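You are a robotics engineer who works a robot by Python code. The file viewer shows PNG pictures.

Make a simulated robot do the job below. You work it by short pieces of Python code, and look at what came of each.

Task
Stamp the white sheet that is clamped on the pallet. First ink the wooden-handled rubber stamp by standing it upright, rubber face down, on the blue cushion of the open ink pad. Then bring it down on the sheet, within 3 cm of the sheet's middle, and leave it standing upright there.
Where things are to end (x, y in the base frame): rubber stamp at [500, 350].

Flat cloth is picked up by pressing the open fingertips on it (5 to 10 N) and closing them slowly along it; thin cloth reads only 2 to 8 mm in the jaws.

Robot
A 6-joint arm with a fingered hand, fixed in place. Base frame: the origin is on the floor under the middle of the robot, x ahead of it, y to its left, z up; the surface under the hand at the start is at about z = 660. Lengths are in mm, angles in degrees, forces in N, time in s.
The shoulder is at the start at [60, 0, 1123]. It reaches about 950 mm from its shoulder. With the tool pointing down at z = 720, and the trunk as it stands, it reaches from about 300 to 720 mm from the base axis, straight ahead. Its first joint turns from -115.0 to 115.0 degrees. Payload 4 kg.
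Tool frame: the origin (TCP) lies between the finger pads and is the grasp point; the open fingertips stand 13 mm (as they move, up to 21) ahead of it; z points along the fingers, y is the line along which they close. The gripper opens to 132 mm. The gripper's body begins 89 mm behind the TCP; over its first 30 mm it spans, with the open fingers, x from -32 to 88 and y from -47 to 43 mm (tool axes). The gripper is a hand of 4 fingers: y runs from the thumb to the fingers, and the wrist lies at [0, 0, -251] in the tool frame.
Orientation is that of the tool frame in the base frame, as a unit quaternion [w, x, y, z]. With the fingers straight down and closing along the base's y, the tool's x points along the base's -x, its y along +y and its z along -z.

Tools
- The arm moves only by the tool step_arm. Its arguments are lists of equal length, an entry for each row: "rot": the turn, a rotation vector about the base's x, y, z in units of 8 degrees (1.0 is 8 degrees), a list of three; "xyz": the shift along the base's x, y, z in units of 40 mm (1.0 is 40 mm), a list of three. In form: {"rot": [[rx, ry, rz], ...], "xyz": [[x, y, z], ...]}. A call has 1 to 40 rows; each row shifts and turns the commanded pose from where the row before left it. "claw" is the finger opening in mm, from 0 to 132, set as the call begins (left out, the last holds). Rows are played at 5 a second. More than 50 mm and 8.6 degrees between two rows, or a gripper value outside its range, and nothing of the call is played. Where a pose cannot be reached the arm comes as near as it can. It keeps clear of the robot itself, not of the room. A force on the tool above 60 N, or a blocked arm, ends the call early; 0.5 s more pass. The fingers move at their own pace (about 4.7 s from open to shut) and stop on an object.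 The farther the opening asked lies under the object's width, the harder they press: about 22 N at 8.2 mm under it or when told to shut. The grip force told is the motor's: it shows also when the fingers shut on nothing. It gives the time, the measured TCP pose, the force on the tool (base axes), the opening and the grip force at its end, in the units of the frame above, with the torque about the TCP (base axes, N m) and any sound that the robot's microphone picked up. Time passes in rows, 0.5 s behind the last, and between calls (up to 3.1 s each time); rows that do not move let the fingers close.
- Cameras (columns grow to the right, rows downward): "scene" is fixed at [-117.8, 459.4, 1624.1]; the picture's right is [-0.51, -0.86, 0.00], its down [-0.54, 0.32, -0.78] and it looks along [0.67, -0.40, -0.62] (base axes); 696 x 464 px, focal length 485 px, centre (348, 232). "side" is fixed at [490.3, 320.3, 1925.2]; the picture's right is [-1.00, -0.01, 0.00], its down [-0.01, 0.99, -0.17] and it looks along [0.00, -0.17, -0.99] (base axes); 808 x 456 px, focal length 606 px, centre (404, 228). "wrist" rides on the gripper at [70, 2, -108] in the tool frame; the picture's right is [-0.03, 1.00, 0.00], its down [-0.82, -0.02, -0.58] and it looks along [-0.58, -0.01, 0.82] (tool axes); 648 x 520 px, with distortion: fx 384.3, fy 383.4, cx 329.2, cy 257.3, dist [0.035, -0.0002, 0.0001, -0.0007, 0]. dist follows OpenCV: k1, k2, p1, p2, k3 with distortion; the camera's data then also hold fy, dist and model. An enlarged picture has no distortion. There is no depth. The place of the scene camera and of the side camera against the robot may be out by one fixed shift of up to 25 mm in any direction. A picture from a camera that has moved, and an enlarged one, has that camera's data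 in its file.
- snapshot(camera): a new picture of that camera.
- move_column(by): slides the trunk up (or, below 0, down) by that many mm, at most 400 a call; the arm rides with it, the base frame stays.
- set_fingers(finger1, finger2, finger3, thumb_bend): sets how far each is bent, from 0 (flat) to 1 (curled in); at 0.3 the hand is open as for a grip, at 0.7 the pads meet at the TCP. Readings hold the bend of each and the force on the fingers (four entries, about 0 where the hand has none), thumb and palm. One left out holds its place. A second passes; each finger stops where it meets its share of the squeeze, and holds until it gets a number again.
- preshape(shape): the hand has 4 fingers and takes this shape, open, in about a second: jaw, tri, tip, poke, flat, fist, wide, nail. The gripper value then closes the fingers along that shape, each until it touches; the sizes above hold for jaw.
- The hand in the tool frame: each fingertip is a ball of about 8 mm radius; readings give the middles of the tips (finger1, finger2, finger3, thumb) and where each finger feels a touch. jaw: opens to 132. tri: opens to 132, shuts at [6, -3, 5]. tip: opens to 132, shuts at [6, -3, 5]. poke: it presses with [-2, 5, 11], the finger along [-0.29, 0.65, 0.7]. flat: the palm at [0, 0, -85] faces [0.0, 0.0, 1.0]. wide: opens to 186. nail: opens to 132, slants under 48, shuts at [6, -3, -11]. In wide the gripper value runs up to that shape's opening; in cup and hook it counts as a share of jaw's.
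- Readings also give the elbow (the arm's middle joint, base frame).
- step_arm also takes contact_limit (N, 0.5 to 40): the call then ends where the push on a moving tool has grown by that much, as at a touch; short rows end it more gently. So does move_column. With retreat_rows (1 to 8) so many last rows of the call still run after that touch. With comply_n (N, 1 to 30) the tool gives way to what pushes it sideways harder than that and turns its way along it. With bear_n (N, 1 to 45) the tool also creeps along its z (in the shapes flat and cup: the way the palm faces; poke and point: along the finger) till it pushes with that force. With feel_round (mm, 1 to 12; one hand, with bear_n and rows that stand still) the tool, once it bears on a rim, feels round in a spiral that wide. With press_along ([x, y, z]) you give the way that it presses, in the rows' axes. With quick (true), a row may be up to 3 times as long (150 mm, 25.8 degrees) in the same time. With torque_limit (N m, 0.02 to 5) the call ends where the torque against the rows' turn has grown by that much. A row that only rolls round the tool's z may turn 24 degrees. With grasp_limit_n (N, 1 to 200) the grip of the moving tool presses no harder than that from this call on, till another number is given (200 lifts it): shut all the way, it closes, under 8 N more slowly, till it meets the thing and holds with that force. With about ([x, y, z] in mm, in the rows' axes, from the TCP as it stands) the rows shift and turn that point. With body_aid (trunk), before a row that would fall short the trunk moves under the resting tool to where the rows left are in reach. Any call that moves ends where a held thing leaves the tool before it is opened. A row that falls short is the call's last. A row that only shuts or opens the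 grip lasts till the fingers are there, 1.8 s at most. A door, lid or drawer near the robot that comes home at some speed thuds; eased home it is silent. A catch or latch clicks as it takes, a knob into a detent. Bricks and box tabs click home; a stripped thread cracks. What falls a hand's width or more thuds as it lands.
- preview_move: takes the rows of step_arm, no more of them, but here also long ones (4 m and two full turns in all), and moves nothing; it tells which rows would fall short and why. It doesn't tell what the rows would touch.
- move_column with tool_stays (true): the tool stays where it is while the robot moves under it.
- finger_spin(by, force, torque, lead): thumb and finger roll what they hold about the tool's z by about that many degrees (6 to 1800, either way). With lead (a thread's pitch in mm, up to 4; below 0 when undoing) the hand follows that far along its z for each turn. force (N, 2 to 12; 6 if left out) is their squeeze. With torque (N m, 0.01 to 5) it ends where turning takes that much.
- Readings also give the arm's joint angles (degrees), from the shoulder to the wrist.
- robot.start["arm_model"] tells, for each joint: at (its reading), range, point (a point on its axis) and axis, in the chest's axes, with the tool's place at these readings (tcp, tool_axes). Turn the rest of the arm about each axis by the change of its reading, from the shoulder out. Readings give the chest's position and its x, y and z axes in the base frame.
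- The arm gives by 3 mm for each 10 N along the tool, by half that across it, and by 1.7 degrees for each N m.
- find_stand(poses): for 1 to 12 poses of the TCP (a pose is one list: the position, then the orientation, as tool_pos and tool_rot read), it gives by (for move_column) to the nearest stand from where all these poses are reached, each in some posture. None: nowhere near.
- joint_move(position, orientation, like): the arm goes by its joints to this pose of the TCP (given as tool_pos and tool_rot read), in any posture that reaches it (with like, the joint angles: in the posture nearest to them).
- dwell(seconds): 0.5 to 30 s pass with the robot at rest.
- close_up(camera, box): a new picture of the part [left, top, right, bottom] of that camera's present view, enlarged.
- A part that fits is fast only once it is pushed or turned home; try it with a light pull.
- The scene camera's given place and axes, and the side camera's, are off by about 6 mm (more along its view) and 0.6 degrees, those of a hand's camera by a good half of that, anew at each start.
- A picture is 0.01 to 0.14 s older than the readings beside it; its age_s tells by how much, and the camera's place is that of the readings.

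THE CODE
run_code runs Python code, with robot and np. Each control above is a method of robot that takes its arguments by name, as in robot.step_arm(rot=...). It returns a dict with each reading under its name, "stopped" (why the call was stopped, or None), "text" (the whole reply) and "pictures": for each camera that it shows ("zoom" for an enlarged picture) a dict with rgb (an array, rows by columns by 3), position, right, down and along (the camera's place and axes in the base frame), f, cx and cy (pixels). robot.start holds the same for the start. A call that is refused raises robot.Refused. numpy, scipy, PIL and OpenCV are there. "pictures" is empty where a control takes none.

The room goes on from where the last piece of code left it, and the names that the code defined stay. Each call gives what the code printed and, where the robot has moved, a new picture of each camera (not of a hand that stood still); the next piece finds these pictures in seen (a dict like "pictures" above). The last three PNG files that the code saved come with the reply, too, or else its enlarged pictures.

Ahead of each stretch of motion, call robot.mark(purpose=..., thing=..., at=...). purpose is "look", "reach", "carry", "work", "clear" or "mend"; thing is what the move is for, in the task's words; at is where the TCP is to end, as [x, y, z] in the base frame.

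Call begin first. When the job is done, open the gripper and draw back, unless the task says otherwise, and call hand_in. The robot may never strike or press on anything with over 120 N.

Request:
begin()

```text
The code runs in /workdir/runs/start0.
t: 0.0
tool_pos: [378.8, -111.8, 1260.3]
tool_rot: [0.0, 0.0, 1.0, 0.001]
force: [-0.2, 0.1, 0.1]
wrist_torque: [0.01, -0.02, 0.01]
grip_width: 131.9
finger_force: 0.0
shape: jaw
bend: [0.3, 0.3, 0.3, 0.3]
finger forces: [0.2, 0.0, 0.0, 0.0, 0.1, 0.0]
fingertips: [[18.4, 74.4, 4.9], [-16.8, 73.9, 4.8], [-18.0, -73.9, 5.5], [17.9, -73.7, 4.8]]
joint angles: [19.3, -0.4, 0.0, 97.6, 0.0, 82.8, -109.3]
elbow: [92.9, -11.4, 1512.8]
trunk travel left (down, up): [-830.0, 160.0]
chest position: [-0.0, 0.2, 1123.1]
chest axes: [[1.0, -0.0002, 0.0], [0.0002, 1.0, 0.0], [0.0, 0.0, 1.0]]
at 0 s; pictures: scene, wrist, side
```

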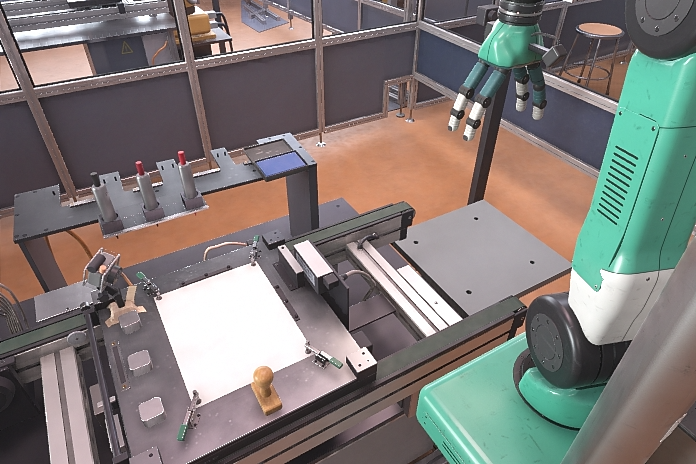

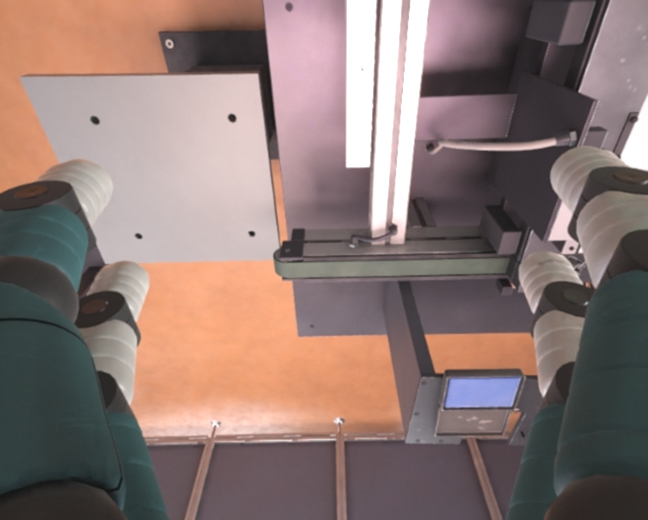

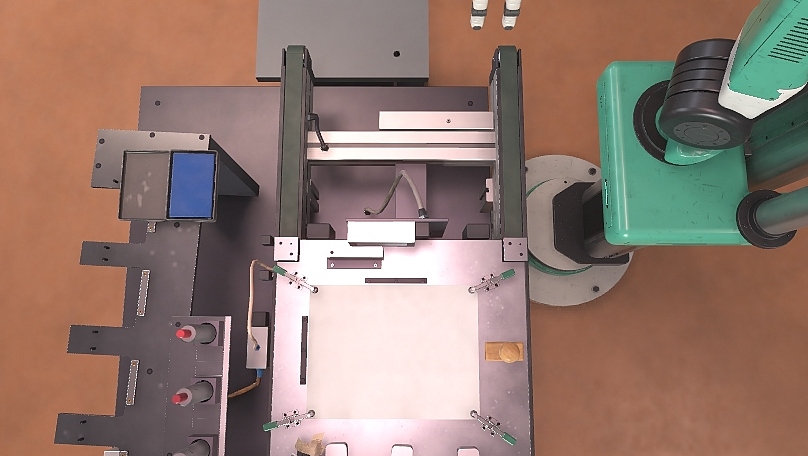

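```python
import json
from PIL import Image
s=robot.start
print({k:v for k,v in s.items() if k not in('pictures','text')})
for k,p in s['pictures'].items(): print(k,{a:b for a,b in p.items() if a!='rgb'})
Z={}
def cu(name,cam,box):
    r=robot.close_up(camera=cam,box=box); p=r['pictures']['zoom']; Z[name]=p
    Image.fromarray(p['rgb']).save(name+'.png'); print(name,p['rgb'].shape,{a:b for a,b in p.items() if a!='rgb'}); return p
cu('st_scene','scene',[225,355,315,425])
cu('st_side','side',[460,320,550,385])
cu('pad_scene','scene',[225,125,330,195]);
```

```text
{'stopped': None, 't': 0.0, 'tool_pos': [378.8, -111.8, 1260.3], 'tool_rot': [0.0, 0.0, 1.0, 0.001], 'force': [-0.2, 0.1, 0.1], 'wrist_torque': [0.01, -0.02, 0.01], 'grip_width': 131.9, 'finger_force': 0.0, 'shape': 'jaw', 'bend': [0.3, 0.3, 0.3, 0.3], 'finger forces': [0.2, 0.0, 0.0, 0.0, 0.1, 0.0], 'fingertips': [[18.4, 74.4, 4.9], [-16.8, 73.9, 4.8], [-18.0, -73.9, 5.5], [17.9, -73.7, 4.8]], 'joint angles': [19.3, -0.4, 0.0, 97.6, 0.0, 82.8, -109.3], 'elbow': [92.9, -11.4, 1512.8], 'trunk travel left (down, up)': [-830.0, 160.0], 'chest position': [-0.0, 0.2, 1123.1], 'chest axes': [[1.0, -0.0002, 0.0], [0.0002, 1.0, 0.0], [0.0, 0.0, 1.0]], 'arm_model': {'at': [19.29, -0.35, 0.0, 97.59, 0.0, 82.76, -109.28], 'range': [[-112.0, 112.0], [-18.0, 155.0], [0.0, 0.0], [2.0, 147.0], [-164.0, 164.0], [-115.0, 115.0], [-172.0, 172.0]], 'point': [[60.0, 0.0, -100.0], [60.0, 0.0, 0.0], [59.3, 0.2, 116.9], [92.9, -11.5, 390.1], [187.3, -44.6, 414.9], [378.4, -111.5, 389.2], [378.4, -111.5, 319.2]], 'axis': [[0.0, 0.0, -1.0], [0.3304, 0.9438, 0.0], [0.0, 0.0, 0.0], [0.3304, 0.9438, 0.0], [0.9363, -0.3278, -0.126], [0.3304, 0.9438, -0.0001], [0.0, -0.0001, -1.0]], 'slides': [False, False, False, False, False, False, False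], 'tcp': [378.4, -111.5, 137.9], 'tool_axes': [[-1.0, 0.0002, 0.0], [0.0002, 1.0, -0.0001], [0.0, -0.0001, -1.0]]}}
scene {'position': array([-117.8,  459.4, 1624.1]), 'right': array([-0.5057, -0.8627,  0.    ]), 'down': array([-0.5381,  0.3154, -0.7816]), 'along': array([ 0.6743, -0.3953, -0.6237]), 'f': 485.2, 'cx': 348.0, 'cy': 232.0, 'age_s': 0.09}
wrist {'position': array([ 309.7, -108.8, 1369. ]), 'right': array([0.0251, 0.9997, 0.001 ]), 'down': array([ 0.8167, -0.0212,  0.5766]), 'along': array([ 0.5765, -0.0137, -0.817 ]), 'f': 384.3, 'cx': 329.2, 'cy': 257.3, 'fy': 383.4, 'dist': array([ 0.035 , -0.0002,  0.0001, -0.0007,  0.    ]), 'model': 'radial', 'age_s': 0.026}
side {'position': array([ 490.3,  320.3, 1925.2]), 'right': array([-1.    , -0.0052,  0.    ]), 'down': array([-0.0051,  0.9861, -0.1662]), 'along': array([ 9.000e-04, -1.662e-01, -9.861e-01]), 'f': 605.9, 'cx': 404.0, 'cy': 228.0, 'age_s': 0.063}
st_scene (464, 696, 3) {'position': array([-117.8,  459.4, 1624.1]), 'right': array([-0.5057, -0.8627,  0.    ]), 'down': array([-0.5381,  0.3154, -0.7816]), 'along': array([ 0.6743, -0.3953, -0.6237]), 'f': 3215.9, 'cx': 865.0, 'cy': -815.3, 'age_s': 0.09}
st_side (456, 808, 3) {'position': array([ 490.3,  320.3, 1925.2]), 'right': array([-1.    , -0.0052,  0.    ]), 'down': array([-0.0051,  0.9861, -0.1662]), 'along': array([ 9.000e-04, -1.662e-01, -9.861e-01]), 'f': 4250.7, 'cx': -304.6, 'cy': -645.4, 'age_s': 0.063}
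pad_scene (464, 696, 3) {'position': array([-117.8,  459.4, 1624.1]), 'right': array([-0.5057, -0.8627,  0.    ]), 'down': array([-0.5381,  0.3154, -0.7816]), 'along': array([ 0.6743, -0.3953, -0.6237]), 'f': 3215.9, 'cx': 815.3, 'cy': 709.3, 'age_s': 0.09}
at 0 s; pictures: st_scene.png, st_side.png, pad_scene.png
```

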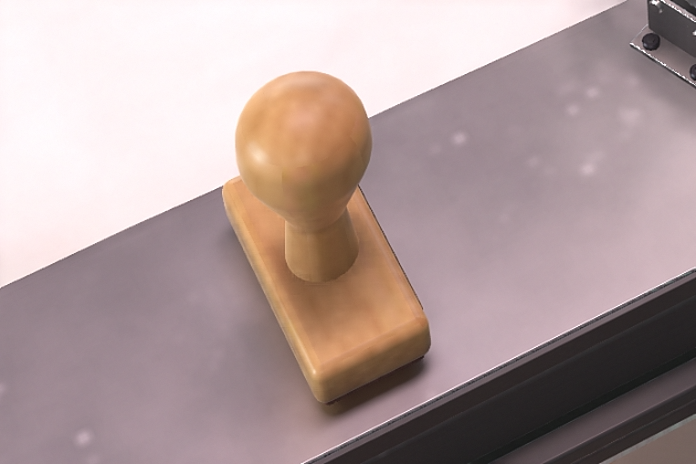

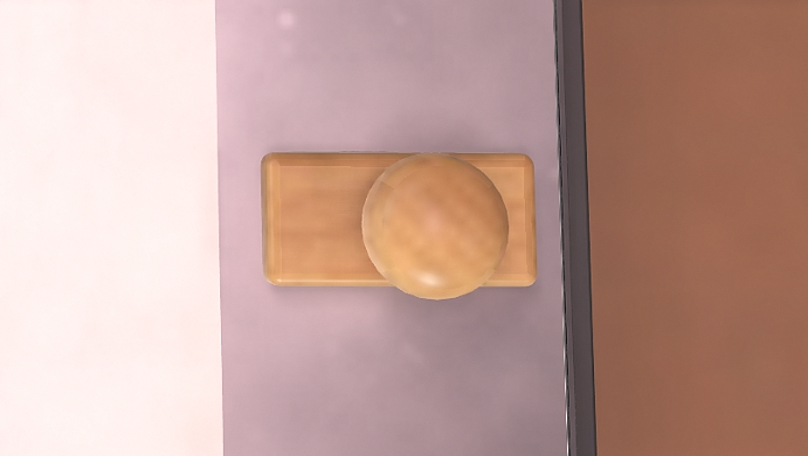

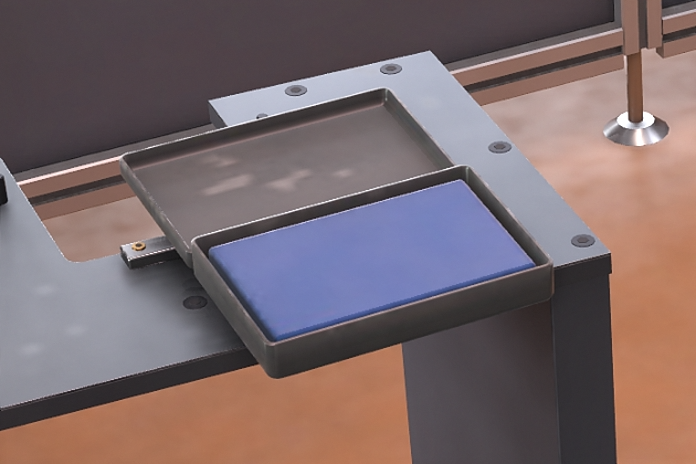

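```python
cu('pad_side','side',[85,120,245,235])
cu('pad_wrist','wrist',[400,345,550,455])
cu('sheet_side','side',[250,235,550,456]);
```

```text
pad_side (456, 808, 3) {'position': array([ 490.3,  320.3, 1925.2]), 'right': array([-1.    , -0.0052,  0.    ]), 'down': array([-0.0051,  0.9861, -0.1662]), 'along': array([ 9.000e-04, -1.662e-01, -9.861e-01]), 'f': 2402.6, 'cx': 1351.7, 'cy': 428.2, 'age_s': 0.063}
pad_wrist (520, 648, 3) {'position': array([ 309.7, -108.8, 1369. ]), 'right': array([0.0251, 0.9997, 0.001 ]), 'down': array([ 0.8167, -0.0212,  0.5766]), 'along': array([ 0.5765, -0.0137, -0.817 ]), 'f': 1682.2, 'cx': -307.4, 'cy': -359.6, 'age_s': 0.026}
sheet_side (456, 808, 3) {'position': array([ 490.3,  320.3, 1925.2]), 'right': array([-1.    , -0.0052,  0.    ]), 'down': array([-0.0051,  0.9861, -0.1662]), 'along': array([ 9.000e-04, -1.662e-01, -9.861e-01]), 'f': 1250.2, 'cx': 412.3, 'cy': -14.4, 'age_s': 0.063}
at 0 s; pictures: pad_side.png, pad_wrist.png, sheet_side.png
```

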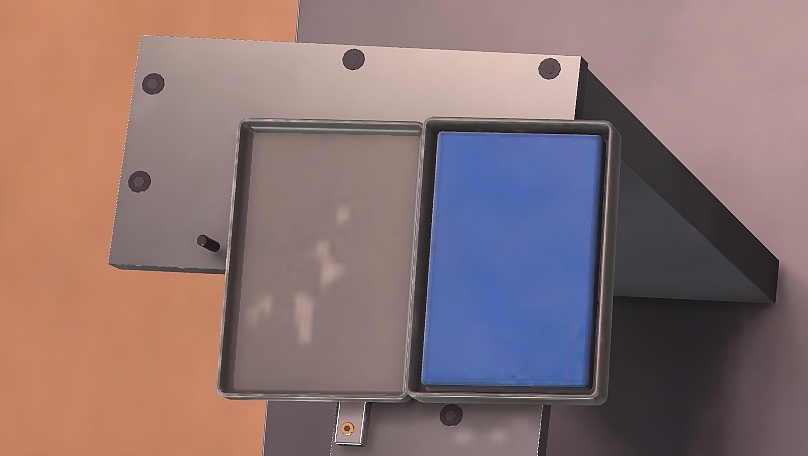

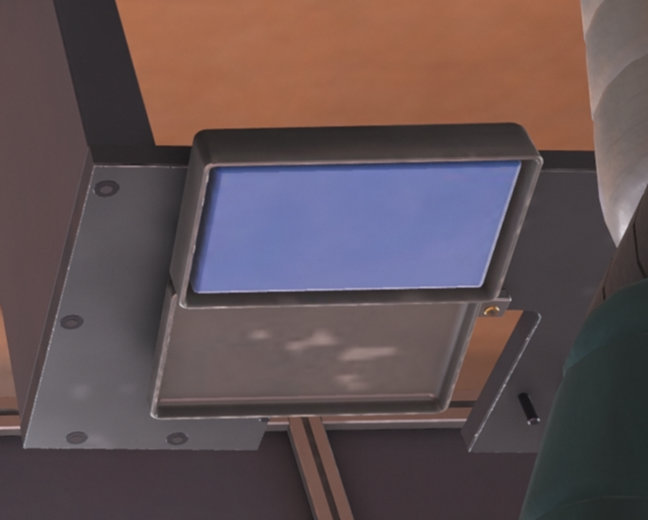

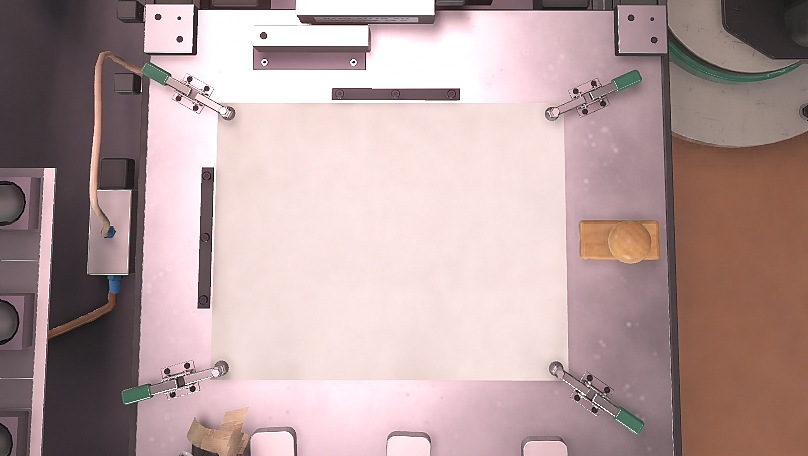

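```python
cu('sheet_scene','scene',[110,230,390,450])
cu('hand_scene','scene',[430,50,570,150])
cu('hand_side','side',[450,0,550,56]);
```

```text
sheet_scene (464, 696, 3) {'position': array([-117.8,  459.4, 1624.1]), 'right': array([-0.5057, -0.8627,  0.    ]), 'down': array([-0.5381,  0.3154, -0.7816]), 'along': array([ 0.6743, -0.3953, -0.6237]), 'f': 1023.2, 'cx': 554.7, 'cy': 4.2, 'age_s': 0.09}
hand_scene (464, 696, 3) {'position': array([-117.8,  459.4, 1624.1]), 'right': array([-0.5057, -0.8627,  0.    ]), 'down': array([-0.5381,  0.3154, -0.7816]), 'along': array([ 0.6743, -0.3953, -0.6237]), 'f': 2251.1, 'cx': -357.3, 'cy': 844.5, 'age_s': 0.09}
hand_side (456, 808, 3) {'position': array([ 490.3,  320.3, 1925.2]), 'right': array([-1.    , -0.0052,  0.    ]), 'down': array([-0.0051,  0.9861, -0.1662]), 'along': array([ 9.000e-04, -1.662e-01, -9.861e-01]), 'f': 4895.8, 'cx': -371.7, 'cy': 1842.2, 'age_s': 0.063}
at 0 s; pictures: sheet_scene.png, hand_scene.png, hand_side.png
```

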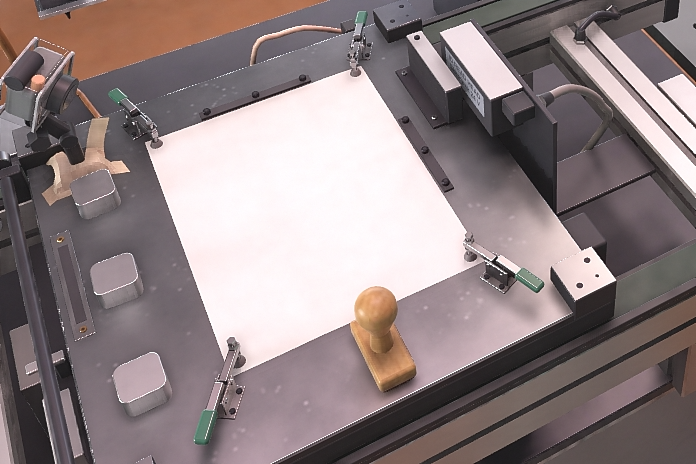

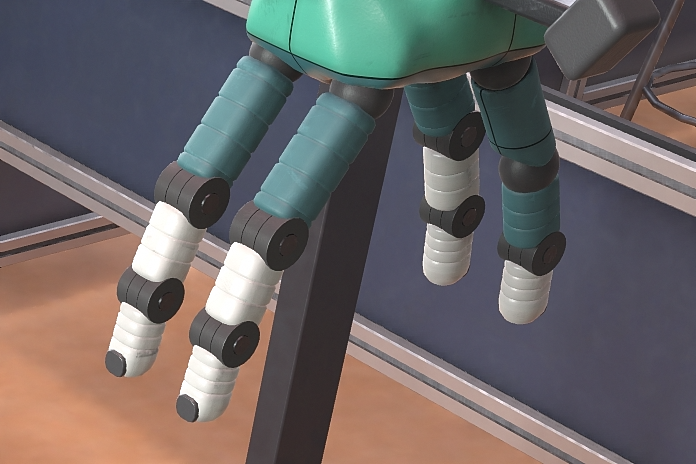

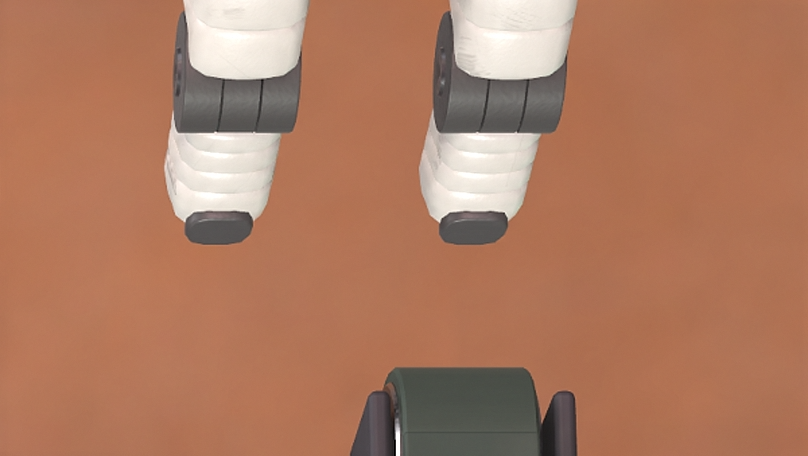

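```python
import cv2
np.set_printoptions(precision=1,suppress=True)
def ray(p,u,v):
    if p.get('dist') is not None and np.any(p.get('dist')):
        K=np.array([[p['f'],0,p['cx']],[0,p.get('fy',p['f']),p['cy']],[0,0,1]])
        x,y=cv2.undistortPoints(np.array([[[u,v]]],float),K,np.array(p['dist']))[0,0]
    else: x=(u-p['cx'])/p['f']; y=(v-p['cy'])/p['f']
    d=np.array(p['along'])+x*np.array(p['right'])+y*np.array(p['down'])
    return np.array(p['position'],float),d/np.linalg.norm(d)
def tri(*rs):
    A=np.zeros((3,3));b=np.zeros(3)
    for o,d in rs:
        M=np.eye(3)-np.outer(d,d);A+=M;b+=M@o
    X=np.linalg.solve(A,b)
    return X,[round(float(np.linalg.norm(np.cross(X-o,d))),1) for o,d in rs]
def onz(r,z): o,d=r; return o+d*(z-o[2])/d[2]
def proj(p,X):
    q=np.array(X)-p['position']; z=q@p['along']
    return np.array([p['cx']+p['f']*(q@p['right'])/z,p['cy']+p['f']*(q@p['down'])/z])
R=lambda n,u,v: ray(Z[n],u,v)
print('knob',tri(R('st_scene',304,137),R('st_side',435,226)))
print('block corners')
print(tri(R('st_scene',320,374),R('st_side',532,282)))
print(tri(R('st_scene',426,322),R('st_side',529,158)))
print(tri(R('st_scene',226,186),R('st_side',272,281)))
print('sheet')
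for a,b in [((146,141),(211,379)),((360,65),(218,102)),((484,264),(565,103)),((232,377),(568,381))]:
    print(tri(R('sheet_scene',*a),R('sheet_side',*b)))
print('screws')
for a,b in [((206,111),(204,299)),((303,78),(207,175)),((406,119),(340,94)),((446,181),(452,94))]:
    print(tri(R('sheet_scene',*a),R('sheet_side',*b)))
print('cushion')
for a,b,c in [((208,249),(422,385),(485,287)),((461,180),(438,132),(194,292)),((535,266),(603,135),None),((277,337),(590,387),None)]:
    print(tri(R('pad_scene',*a),R('pad_side',*b)))
    if c: print('   w',tri(R('pad_scene',*a),R('pad_side',*b),R('pad_wrist',*c)), tri(R('pad_side',*b),R('pad_wrist',*c)))
print('shelf screws')
for a,b,c in [((582,240),(549,68),(106,188)),((499,147),(353,59),(71,322)),((391,69),(153,83),(76,438)),((296,90),(139,181),(177,439)),((138,246),(347,428),(490,311))]:
    X,e=tri(R('pad_scene',*a),R('pad_side',*b)); print(X,e,proj(Z['pad_wrist'],X),c)
tp=np.array(s['tool_pos'])
for t in s['fingertips']:
    X=tp+np.array([-t[0],t[1],-t[2]]); print(X,proj(Z['hand_scene'],X),proj(Z['hand_side'],X))
print(tri(R('hand_scene',115,363),R('hand_side',218,227)),tri(R('hand_scene',187,407),R('hand_side',473,227)))
```

```text
knob (array([330. , 349.8, 990.1]), [2.7, 2.7])
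block corners
(array([300.6, 363.5, 944.4]), [2.8, 2.8])
(array([300.5, 336.4, 944.1]), [2.5, 2.5])
(array([359.3, 363.6, 943.9]), [2.9, 2.9])
sheet
(array([642.2, 454.7, 937.1]), [3.5, 3.5])
(array([643.7, 244.1, 933.8]), [3.5, 3.5])
(array([368.4, 244.4, 926.6]), [1.9, 1.9])
(array([369.9, 456.1, 930.6]), [3.1, 3.1])
screws
(array([649. , 395.9, 940.7]), [2.8, 2.8])
(array([649.9, 301.2, 937.8]), [3.7, 3.7])
(array([546.8, 237. , 937.2]), [4.1, 4.1])
(array([458.4, 237. , 936.5]), [3.5, 3.5])
cushion
(array([ 834.8,  152.9, 1048.8]), [5.4, 5.4])
   w (array([ 838.8,  150.4, 1034.2]), [11.7, 5.8, 11.8]) (array([ 846. ,  154.9, 1017.8]), [3.2, 3.2])
(array([ 836. ,   55. , 1047.4]), [5.6, 5.6])
   w (array([ 840.3,   51.3, 1032.9]), [11.7, 5.7, 11.4]) (array([ 847.8,   53.7, 1016.4]), [2.7, 2.7])
(array([ 775. ,   55.2, 1043. ]), [5.0, 5.0])
(array([ 773.4,  153. , 1046. ]), [5.2, 5.2])
shelf screws
[ 801.3   24.4 1030.9] [5.4, 5.4] [130.3 254.8] (106, 188)
[ 877.    21.1 1032. ] [5.8, 5.8] [ 95.3 386.1] (71, 322)
[ 952.8   31.3 1033.4] [6.1, 6.1] [100.5 500.5] (76, 438)
[ 954.3   70.7 1034.2] [6.0, 6.0] [203.9 503.2] (177, 439)
[ 865.7  167.9 1039. ] [5.1, 5.1] [525.2 380.4] (490, 311)
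[ 360.4  -37.4 1255.4] [204.2 466.2] [524.5 204.8]
[ 395.6  -37.9 1255.5] [136.2 422. ] [285.  200.1]
[ 396.8 -185.7 1254.8] [444. 326.] [ 260.  -701.1]
[ 360.9 -185.5 1255.5] [518.7 362.6] [ 496.7 -702. ]
(array([ 405.7,  -28.6, 1273.5]), [4.4, 4.4]) (array([ 369.1,  -28.7, 1273.5]), [4.3, 4.3])
at 0 s; pictures: none, as the robot has not moved
```

```python
cu('plate_scene','scene',[380,185,590,325])
cu('plate_wrist','wrist',[10,40,310,290])
cu('plate_side','side',[245,0,545,280]);
```

```text
plate_scene (464, 696, 3) {'position': array([-117.8,  459.4, 1624.1]), 'right': array([-0.5, -0.9,  0. ]), 'down': array([-0.5,  0.3, -0.8]), 'along': array([ 0.7, -0.4, -0.6]), 'f': 1608.0, 'cx': -106.1, 'cy': 155.8, 'age_s': 0.09}
plate_wrist (520, 648, 3) {'position': array([ 309.7, -108.8, 1369. ]), 'right': array([0., 1., 0.]), 'down': array([ 0.8, -0. ,  0.6]), 'along': array([ 0.6, -0. , -0.8]), 'f': 804.6, 'cx': 669.7, 'cy': 450.9, 'age_s': 0.026}
plate_side (456, 808, 3) {'position': array([ 490.3,  320.3, 1925.2]), 'right': array([-1., -0.,  0.]), 'down': array([-0. ,  1. , -0.2]), 'along': array([ 0. , -0.2, -1. ]), 'f': 986.8, 'cx': 418.7, 'cy': 371.3, 'age_s': 0.063}
at 0 s; pictures: plate_scene.png, plate_wrist.png, plate_side.png
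```

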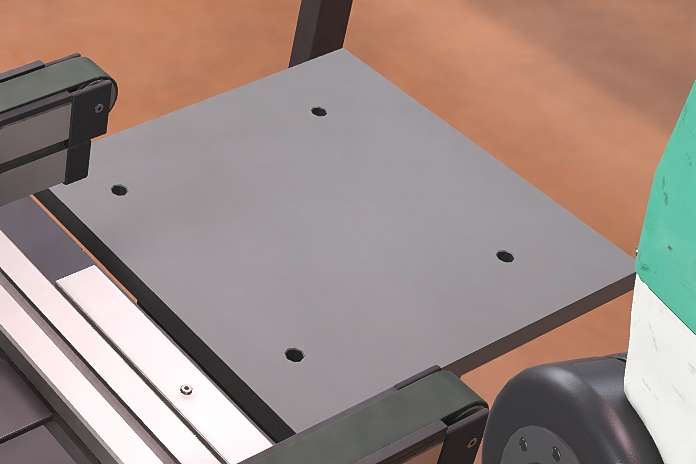

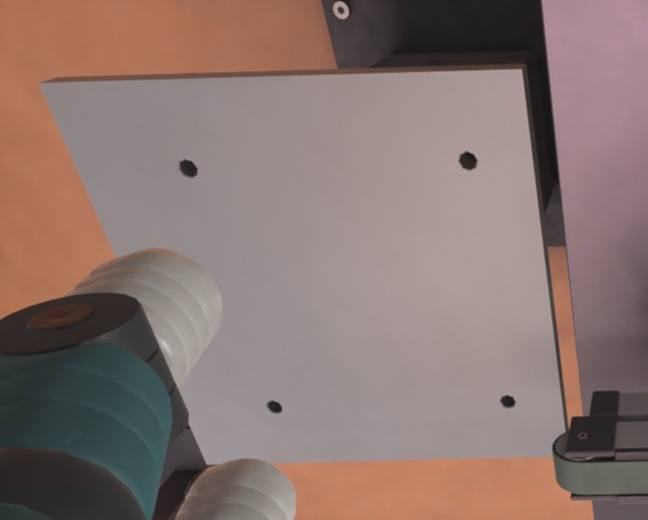

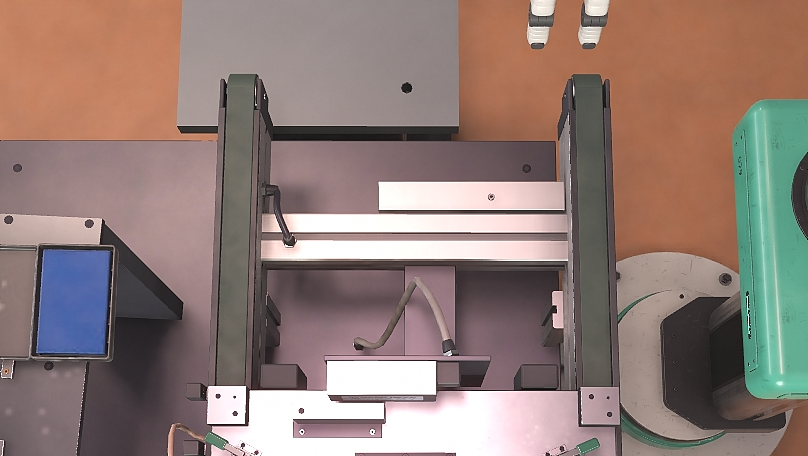

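```python
from scipy.spatial.transform import Rotation as Rot
from scipy.optimize import least_squares
Z['w0_wrist']=s['pictures']['wrist'];Z['s0_scene']=s['pictures']['scene'];Z['s0_side']=s['pictures']['side']
P={}
def add(n,**o): P.setdefault(n,{}).update(o)
add('knob',st_scene=(304,137),st_side=(435,226))
for i,(a,b) in enumerate([((146,141),(211,379)),((360,65),(218,102)),((232,377),(568,381))]): add('sh%d'%i,sheet_scene=a,sheet_side=b)
for i,(a,b) in enumerate([((206,111),(204,299)),((303,78),(207,175)),((406,119),(340,94)),((446,181),(452,94)),((580,260),(631,18)),((580,285),(655,41)),((417,38),(263,35))]): add('sc%d'%i,sheet_scene=a,sheet_side=b)
add('c0',pad_scene=(208,249),pad_side=(422,385),pad_wrist=(485,287))
add('c1',pad_scene=(461,180),pad_side=(438,132),pad_wrist=(194,292))
add('c2',pad_scene=(535,266),pad_side=(603,135));add('c3',pad_scene=(277,337),pad_side=(590,387))
add('rim0',pad_scene=(273,346),pad_side=(597,399),pad_wrist=(540,157));add('rim1',pad_scene=(551,263),pad_side=(611,123),pad_wrist=(207,165))
for i,(a,b,c) in enumerate([((582,240),(549,68),(106,188)),((499,147),(353,59),(71,322)),((391,69),(153,83),(76,438)),((296,90),(139,181),(177,439)),((138,246),(347,428),(490,311)),((610,252),(580,57),(92,164))]): add('ss%d'%i,pad_scene=a,pad_side=b,pad_wrist=c)
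add('h0',plate_scene=(294,355),plate_wrist=(468,160),plate_side=(406,88))
add('h1',plate_scene=(505,256),plate_wrist=(188,168));add('h2',plate_scene=(318,111),plate_wrist=(274,407));add('h3',plate_scene=(119,190),plate_wrist=(508,401))
add('b0',plate_scene=(186,389),plate_side=(491,197),w0_wrist=(362,69))
add('nail1',hand_scene=(187,407),hand_side=(473,227));add('nail2',hand_scene=(115,363),hand_side=(218,227))
add('t1',hand_scene=(202,398));add('t2',hand_scene=(131,353));add('t3',hand_scene=(446,263));add('t4',hand_scene=(522,301))
known={'t1':([360.4,-37.4,1255.4],1.5),'t2':([395.6,-37.9,1255.5],1.5),'t3':([396.8,-185.7,1254.8],1.5),'t4':([360.9,-185.5,1255.5],1.5),'nail1':([360.4,-30,1256.5],2),'nail2':([395.6,-30.5,1256.5],2)}
def corr(name,c):
    p=dict(Z[name]);cam=name.split('_')[-1]
    B=np.array([p['right'],p['down'],p['along']]).T
    if cam=='wrist':
        p['position']=p['position']+B@c[15:18];B=B@Rot.from_rotvec(np.radians(c[18:21])).as_matrix()
    else:
        k=3 if cam=='scene' else 9
        p['position']=p['position']+c[:3]+c[k:k+3];B=Rot.from_rotvec(np.radians(c[k+3:k+6])).as_matrix()@B
    p['right'],p['down'],p['along']=B.T
    return p
sig=np.array([14]*3+[4]*3+[.4]*3+[4]*3+[.4]*3+[2.2]*3+[.25]*3)
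def BA(show=True):
    names=list(P)
    X0=[np.array(known[n][0]) if n in known else tri(*[R(k,*uv) for k,uv in P[n].items()])[0] for n in names]
    def res(x):
        c=x[:21];X=x[21:].reshape(-1,3);out=[c/sig];C={}
        for n,Xi in zip(names,X):
            for k,uv in P[n].items():
                if k not in C:C[k]=corr(k,c)
                o,d=ray(C[k],*uv);q=Xi-o
                out.append(np.cross(q,d)/np.hypot(0.5,np.linalg.norm(q)*1.2/C[k]['f']))
            if n in known: out.append((Xi-known[n][0])/known[n][1])
        return np.concatenate(out)
    r=least_squares(res,np.concatenate([np.zeros(21),np.ravel(X0)]),loss='soft_l1')
    c=r.x[:21];X=dict(zip(names,r.x[21:].reshape(-1,3)))
    print('cost',r.cost,np.round(c,2).tolist())
    if show:
        for n in names: print(n,X[n],[round(float(np.linalg.norm(np.cross(X[n]-ray(corr(k,c),*uv)[0],ray(corr(k,c),*uv)[1]))),1) for k,uv in P[n].items()])
    return c,X
c,X=BA()
print('cushion',np.mean([X['c%d'%i] for i in range(4)],0),'sheet',(X['sh1']+X['sh2'])/2)
```

```text
cost 13.547107725248551 [-10.15, -1.53, -15.96, 0.36, 1.87, -1.91, -0.05, 0.28, 0.3, -1.07, -2.05, 0.89, -0.05, -0.05, -0.19, 0.81, -0.76, 4.52, 0.06, 0.12, 0.02]
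knob [319.1 348.7 967.3] [0.0, 0.0]
sh0 [634.9 455.  909.2] [0.0, 0.0]
sh1 [635.8 242.1 907.9] [0.7, 0.5]
sh2 [359.2 455.8 905.8] [0.6, 0.6]
sc0 [641.5 395.4 913.4] [1.0, 0.7]
sc1 [642.3 299.8 911.3] [0.4, 0.3]
sc2 [537.7 235.2 912.5] [0.3, 0.3]
sc3 [448.4 235.3 912.7] [0.0, 0.0]
sc4 [306.9 179.5 926.2] [2.1, 3.7]
sc5 [287.5 193.7 924.6] [0.2, 0.2]
sc6 [595.4 193.6 953.2] [0.4, 0.3]
c0 [ 829.1  150.6 1023.2] [0.4, 0.3, 0.3]
c1 [ 830.    52.  1022.6] [0.2, 0.1, 0.2]
c2 [ 768.3   52.2 1018.5] [0.3, 0.4]
c3 [ 767.1  150.5 1020.5] [0.2, 0.2]
rim0 [ 764.4  154.  1019.5] [0.9, 1.1, 0.2]
rim1 [ 765.1   47.6 1020. ] [0.2, 0.2, 0.1]
ss0 [ 794.7   21.2 1006.4] [0.1, 0.2, 0.1]
ss1 [ 871.8   17.5 1006.5] [0.0, 0.0, 0.0]
ss2 [ 949.1   27.5 1006.9] [0.1, 0.0, 0.1]
ss3 [ 951.    67.1 1007. ] [0.1, 0.1, 0.1]
ss4 [ 861.5  165.2 1011.7] [0.3, 0.2, 0.1]
ss5 [ 783.4   15.7 1005.2] [0.3, 0.4, 0.2]
h0 [ 498.5 -280.9  666.1] [0.2, 0.4, 0.6]
h1 [ 499.5 -520.8  664.7] [0.2, 0.2]
h2 [ 739.6 -521.6  664.3] [0.2, 0.2]
h3 [ 736.5 -280.6  667.5] [0.0, 0.1]
b0 [398.5 -67.4 833.9] [0.1, 0.2, 0.2]
nail1 [ 359.   -29.9 1255.4] [0.2, 0.1]
nail2 [ 395.5  -29.9 1255.3] [0.1, 0.1]
t1 [ 360.5  -37.7 1255.9] [0.1]
t2 [ 396.5  -37.6 1256.4] [0.2]
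t3 [ 396.9 -186.  1255.6] [0.2]
t4 [ 360.5 -186.  1255.7] [0.1]
cushion [ 798.6  101.3 1021.2] sheet [497.5 349.  906.8]
at 0 s; pictures: none, as the robot has not moved
```

```python
am=s['arm_model']
def FK(q,cz=1123.1):
    T=np.eye(4)
    for i in range(7):
        a=np.array(am['axis'][i]);p=np.array(am['point'][i])
        if not a.any():continue
        M=np.eye(4);M[:3,:3]=Rot.from_rotvec(a/np.linalg.norm(a)*np.radians(q[i]-am['at'][i])).as_matrix();M[:3,3]=p-M[:3,:3]@p;T=T@M
    return T[:3,:3]@am['tcp']+T[:3,3]+[0,0,cz],Rot.from_matrix(T[:3,:3]@np.array(am['tool_axes']).T)
def IK(p,Rr,q0,cz=1123.1):
    def f(q):
        a,b=FK(q,cz);return np.r_[a-p,300*(b*Rr.inv()).as_rotvec(),1e-3*(q-q0)]
    r=least_squares(f,q0);return r.x,np.linalg.norm(r.fun[:6])
Rdown=Rot.from_matrix(np.diag([-1.,1,-1]))
def ori(az,tilt): return Rot.from_euler('z',az,degrees=True)*Rot.from_euler('y',-tilt,degrees=True)*Rdown
def quat(Rr): x,y,z,w=Rr.as_quat();return [w,x,y,z]
def Rq(q): return Rot.from_quat([q[1],q[2],q[3],q[0]])
print(ori(0,30).as_matrix().round(2).tolist())
for tilt in (25,30):
    W=[(np.array(s['tool_pos']),Rdown),(np.array([321,350,966.])-110*ori(90,tilt).apply([0,0,1]),ori(90,tilt)),(np.array([321,350,966.]),ori(90,tilt)),(np.array([321,350,1030.]),ori(90,tilt)),(np.array([560,220,1140.]),ori(45,tilt)),(np.array([800,101,1130.]),ori(0,tilt)),(np.array([800,101,1080.]),ori(0,tilt)),(np.array([500,350,1030.]),ori(0,tilt)),(np.array([500,350,966.]),ori(0,tilt))]
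    q=np.array(s['joint angles'])
    for (a,Ra),(b,Rb) in zip(W,W[1:]):
        for t in np.linspace(0,1,9)[1:]:
            q,e=IK(a+(b-a)*t,Rot.from_rotvec(t*(Rb*Ra.inv()).as_rotvec())*Ra,q)
            if t in(.5,1):print(tilt,a+(b-a)*t,q,round(e,1))
    print(robot.find_stand(poses=[list(map(float,list(a)+quat(b))) for a,b in W])['text'])
# obstacle heights + stamp size
T=lambda **o: tri(*[ray(corr(k,c),*uv) for k,uv in o.items()])
print('scanner',T(sheet_scene=(440,32),plate_side=(327,394)),T(sheet_scene=(492,100),plate_side=(437,395)))
print('driver top',T(s0_scene=(181,153),s0_side=(179,333)))
print('knob dia',146/4250.7*np.linalg.norm(X['knob']-corr('st_side',c)['position']))
for uv in [(262,153),(534,153),(537,287),(264,286)]: print(onz(ray(corr('st_side',c),*uv),919))
```

```text
[[-0.87, 0.0, 0.5], [0.0, 1.0, 0.0], [-0.5, 0.0, -0.87]]
25 [ 349.9   95.9 1163. ] [  -8.9   -7.3   -0.   125.1   13.9   55.8 -132.8] 0.0
25 [ 321.   303.5 1065.7] [ -37.1   10.3   -0.   129.9   41.2   30.8 -177.1] 0.0
25 [ 321.   326.8 1015.8] [ -40.2   18.    -0.   131.2   54.5   23.4 -189.2] 0.0
25 [321. 350. 966.] [ -43.1   26.3   -0.   130.8   74.5   18.7 -207.8] 0.0
25 [321. 350. 998.] [ -43.1   21.9   -0.   129.3   59.3   21.1 -191.6] 0.0
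25 [ 321.  350. 1030.] [ -43.1   17.9   -0.   127.3   47.7   24.7 -179. ] 0.0
25 [ 440.5  285.  1085. ] [ -28.8   15.7   -0.   116.8   30.7   31.2 -152.9] 0.0
25 [ 560.  220. 1140.] [ -18.8   19.8   -0.    98.5   16.8   40.2 -127. ] 0.0
25 [ 680.   160.5 1135. ] [ -12.9   32.5   -0.    77.8    5.7   45.2 -102.7] 0.0
25 [ 800.  101. 1130.] [ -9.1  55.6  -0.   33.   -4.1  66.8 -80.1] 0.0
25 [ 800.  101. 1105.] [ -9.1  54.7  -0.   39.6  -4.4  61.  -79.7] 0.0
25 [ 800.  101. 1080.] [ -9.1  54.6  -0.   44.5  -4.6  56.3 -79.2] 0.0
25 [ 650.   225.5 1055. ] [-25.   36.4  -0.   86.5 -17.9  35.5 -52.4] 0.0
25 [ 500.  350. 1030.] [-46.4  32.   -0.  100.8 -33.2  34.  -18. ] 0.0
25 [500. 350. 998.] [-46.4  34.8  -0.  102.6 -37.6  30.1 -12.8] 0.0
25 [500. 350. 966.] [-46.4  38.   -0.  104.  -43.   26.7  -6.7] 0.0
by: 100.0
30 [ 349.9   91.6 1160.8] [  -5.9   -7.9    0.   126.8   17.5   54.5 -137.7] 0.0
30 [ 321.   295.  1061.3] [ -33.    10.1   -0.   134.    55.6   30.5 -194.7] 0.0
30 [ 321.   322.5 1013.6] [ -37.    18.2   -0.   134.7   72.6   24.7 -209.9] 0.0
30 [321. 350. 966.] [ -40.7   26.8   -0.   133.7   92.8   22.3 -228.3] 0.0
30 [321. 350. 998.] [ -40.7   22.1   -0.   132.4   78.1   22.8 -212.4] 0.0
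30 [ 321.  350. 1030.] [ -40.7   17.7   -0.   130.4   64.7   24.8 -197.6] 0.0
30 [ 440.5  285.  1085. ] [ -26.9   14.8   -0.   120.6   44.    27.9 -167. ] 0.0
30 [ 560.  220. 1140.] [ -17.7   18.    -0.   103.4   24.3   33.8 -134.7] 0.0
30 [ 680.   160.5 1135. ] [ -12.6   30.    -0.    84.2    8.4   36.4 -105.3] 0.0
30 [ 800.  101. 1130.] [ -9.3  49.4  -0.   47.9  -5.8  53.2 -78.4] 0.0
30 [ 800.  101. 1105.] [ -9.3  49.6  -0.   52.1  -6.2  48.7 -77.8] 0.0
30 [ 800.  101. 1080.] [ -9.3  50.3  -0.   55.6  -6.6  44.7 -77.2] 0.0
30 [ 650.   225.5 1055. ] [-25.9  34.8  -0.   91.8 -27.1  28.6 -43. ] 0.0
30 [ 500.  350. 1030.] [-48.1  31.3  -0.  104.5 -45.6  31.4  -5. ] 0.0
30 [500. 350. 998.] [-48.1  34.4  -0.  106.2 -51.8  28.2   2.2] 0.0
30 [500. 350. 966.] [-48.1  37.8  -0.  107.3 -59.2  25.7  10.5] 0.0
by: 100.0
scanner (array([567.9, 180.5, 975.5]), [0.0, 0.0]) (array([462.4, 180.4, 974.2]), [0.7, 0.7])
driver top (array([ 766.5,  320.4, 1126.9]), [0.3, 0.3])
knob dia 32.864392140161804
[350.1 334.1 919. ]
[287.7 334.  919. ]
[288. 364. 919.]
[350.2 363.9 919. ]
at 0 s; pictures: scene, wrist, side
```

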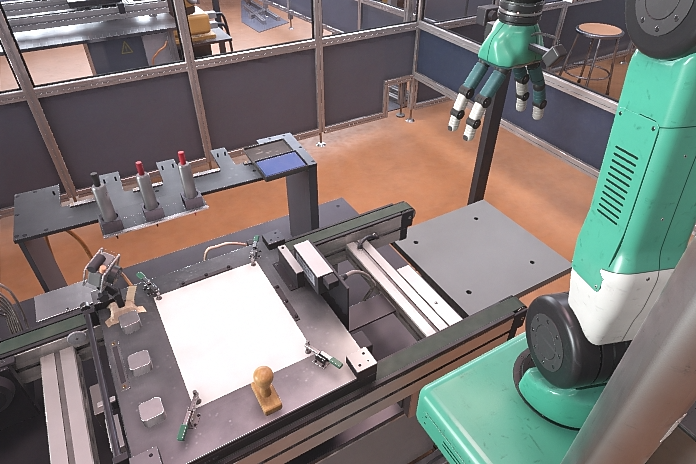

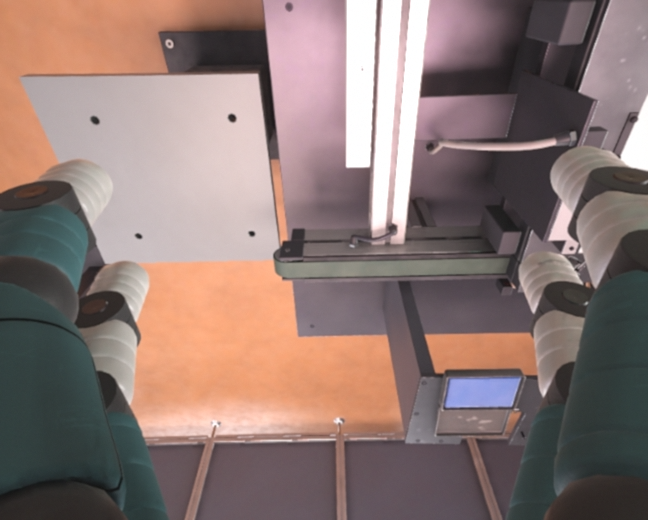

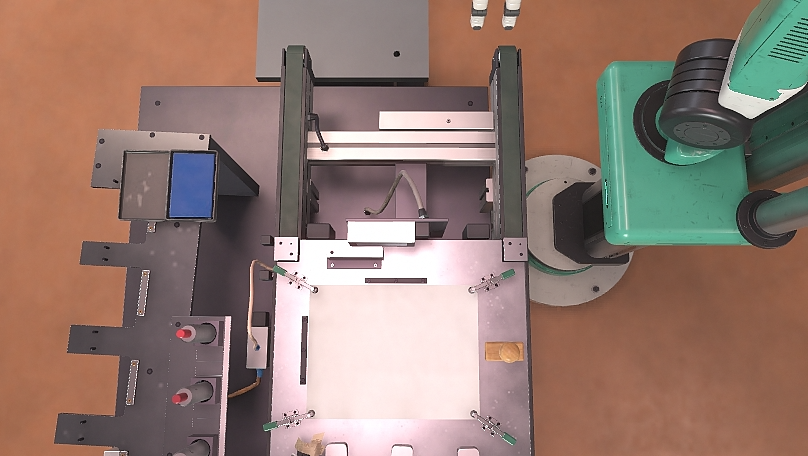

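```python
TILT=27
def O(az): return ori(az,TILT)*Rot.from_euler('z',90,degrees=True)
Rg,Rp=O(90),O(0)
print(Rg.as_matrix().round(2).tolist(),np.degrees((Rg*Rdown.inv()).as_rotvec()))
def rows(poses):
    xyz=[((b[0]-a[0])/40).tolist() for a,b in zip(poses,poses[1:])]
    rot=[(np.degrees((b[1]*a[1].inv()).as_rotvec())/8).tolist() for a,b in zip(poses,poses[1:])]
    return dict(xyz=xyz,rot=rot)
from math import comb
def path(ctrl,Ra,Rb,n,r0=0.,r1=1.,ramp=3):
    C=np.array(ctrl,float);m=len(C)-1;t=np.linspace(0,1,400)
    B=sum(comb(m,i)*(t**i*(1-t)**(m-i))[:,None]*C[i] for i in range(m+1))
    L=np.r_[0,np.cumsum(np.linalg.norm(np.diff(B,axis=0),axis=1))];L/=L[-1]
    w=np.array([min(1,(i+.7)/ramp,(n-i-.3)/ramp) for i in range(n)]);u=np.r_[0,np.cumsum(w)]/w.sum()
    rv=(Rb*Ra.inv()).as_rotvec()
    return [(np.array([np.interp(a,L,B[:,k]) for k in range(3)]),Rot.from_rotvec(rv*np.clip((a-r0)/(r1-r0),0,1))*Ra) for a in u]
knob=np.array([320.5,349.5,966.])
zg=Rg.apply([0,0,1]);pre=knob-75*zg
p0=np.array(s['tool_pos']);R0=Rq(s['tool_rot'])
A=path([p0,pre-120*zg,pre],R0,Rg,16)
print(np.array([a[0] for a in A]))
print(robot.preview_move(**rows(A+[(knob,Rg),(knob+[0,0,70],Rg),(np.array([560,220,1130.]),O(45)),(np.array([800,101,1125.]),Rp),(np.array([800,101,1080.]),Rp),(np.array([790,101,1125.]),Rp),(np.array([500,350,1050.]),Rp),(np.array([500,350,965.]),Rp)]))['text'])
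```

```text
[[-1.0, -0.0, 0.0], [0.0, 0.89, 0.45], [-0.0, 0.45, -0.89]] [27. -0.  0.]
[[ 378.8 -111.8 1260.3]
 [ 377.5 -103.7 1257.7]
 [ 374.5  -84.  1251.2]
 [ 369.6  -52.8 1240.6]
 [ 364.3  -18.2 1228.5]
 [ 359.1   16.1 1215.8]
 [ 353.9   50.3 1202.6]
 [ 348.9   84.3 1188.8]
 [ 344.   117.9 1174.1]
 [ 339.3  151.1 1158.6]
 [ 334.7  183.8 1141.9]
 [ 330.5  215.8 1123.7]
 [ 326.6  246.6 1103.6]
 [ 323.4  275.6 1080.9]
 [ 321.3  299.  1057.3]
 [ 320.6  311.2 1040.4]
 [ 320.5  315.5 1032.8]]
every row is in reach
fingertips at the last pose, as now bent (base frame): [[568.0, 368.0, 994.0], [568.0, 332.0, 994.0], [436.0, 332.0, 927.0], [436.0, 368.0, 927.0]]
at 0 s; pictures: scene, wrist, side
```

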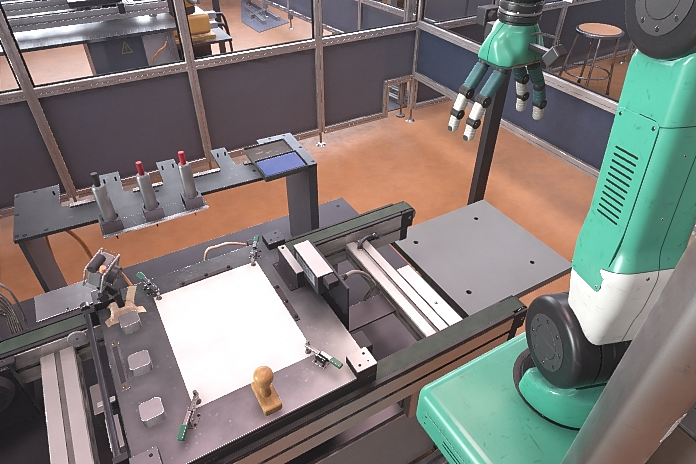

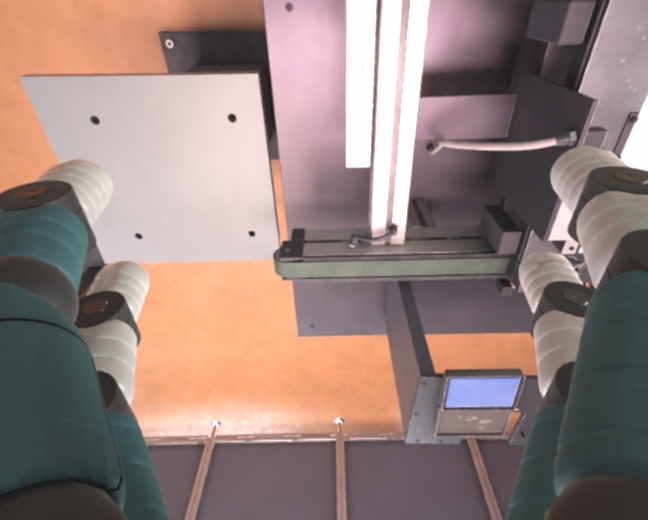

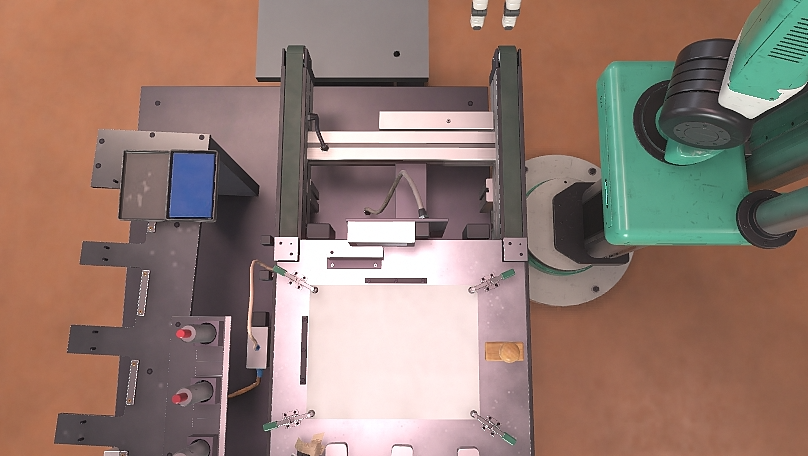

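```python
robot.mark(purpose='reach',thing='rubber stamp',at=knob.tolist())
r=robot.step_arm(claw=60,**rows(A));cur=A[-1];print(r['text'])
r1=r
cu('g_wrist','wrist',[200,40,560,330]);cu('g_scene','scene',[200,270,380,430]);
```

```text
t: 3.8
tool_pos: [320.4, 316.3, 1033.4]
tool_rot: [0.0, 0.002, 0.973, 0.231]
force: [0.2, 0.1, 0.8]
wrist_torque: [-0.01, -0.03, 0.0]
grip_width: 60.2
finger_force: 0.1
shape: jaw
bend: [0.52, 0.52, 0.52, 0.52]
finger forces: [0.1, 0.0, 0.0, 0.0, 0.0, 0.1]
fingertips: [[18.4, 38.2, 5.6], [-18.4, 37.7, 5.1], [-18.3, -38.2, 4.8], [18.0, -37.7, 5.2]]
joint angles: [-37.9, 14.8, 0.0, 132.5, 55.0, 25.6, -100.9]
elbow: [167.9, 85.3, 1489.3]
joints allow a turn about the tool's z of: [270.0, -70.0]
trunk travel left (down, up): [-830.0, 160.0]
chest position: [-0.2, 0.1, 1123.1]
chest axes: [[1.0, 0.0, 0.0002], [0.0, 1.0, 0.0001], [-0.0002, -0.0001, 1.0]]
g_wrist (520, 648, 3) {'position': array([ 250.7,  269. , 1130.4]), 'right': array([0. , 0.9, 0.4]), 'down': array([ 0.8, -0.3,  0.5]), 'along': array([ 0.6,  0.4, -0.7]), 'f': 693.2, 'cx': 234.1, 'cy': 388.3, 'age_s': 0.048}
g_scene (464, 696, 3) {'position': array([-117.8,  459.4, 1624.1]), 'right': array([-0.5, -0.9,  0. ]), 'down': array([-0.5,  0.3, -0.8]), 'along': array([ 0.7, -0.4, -0.6]), 'f': 1407.0, 'cx': 516.2, 'cy': -110.2, 'age_s': 0.045}
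at 4 s; pictures: scene, wrist, side, g_wrist.png, g_scene.png
```

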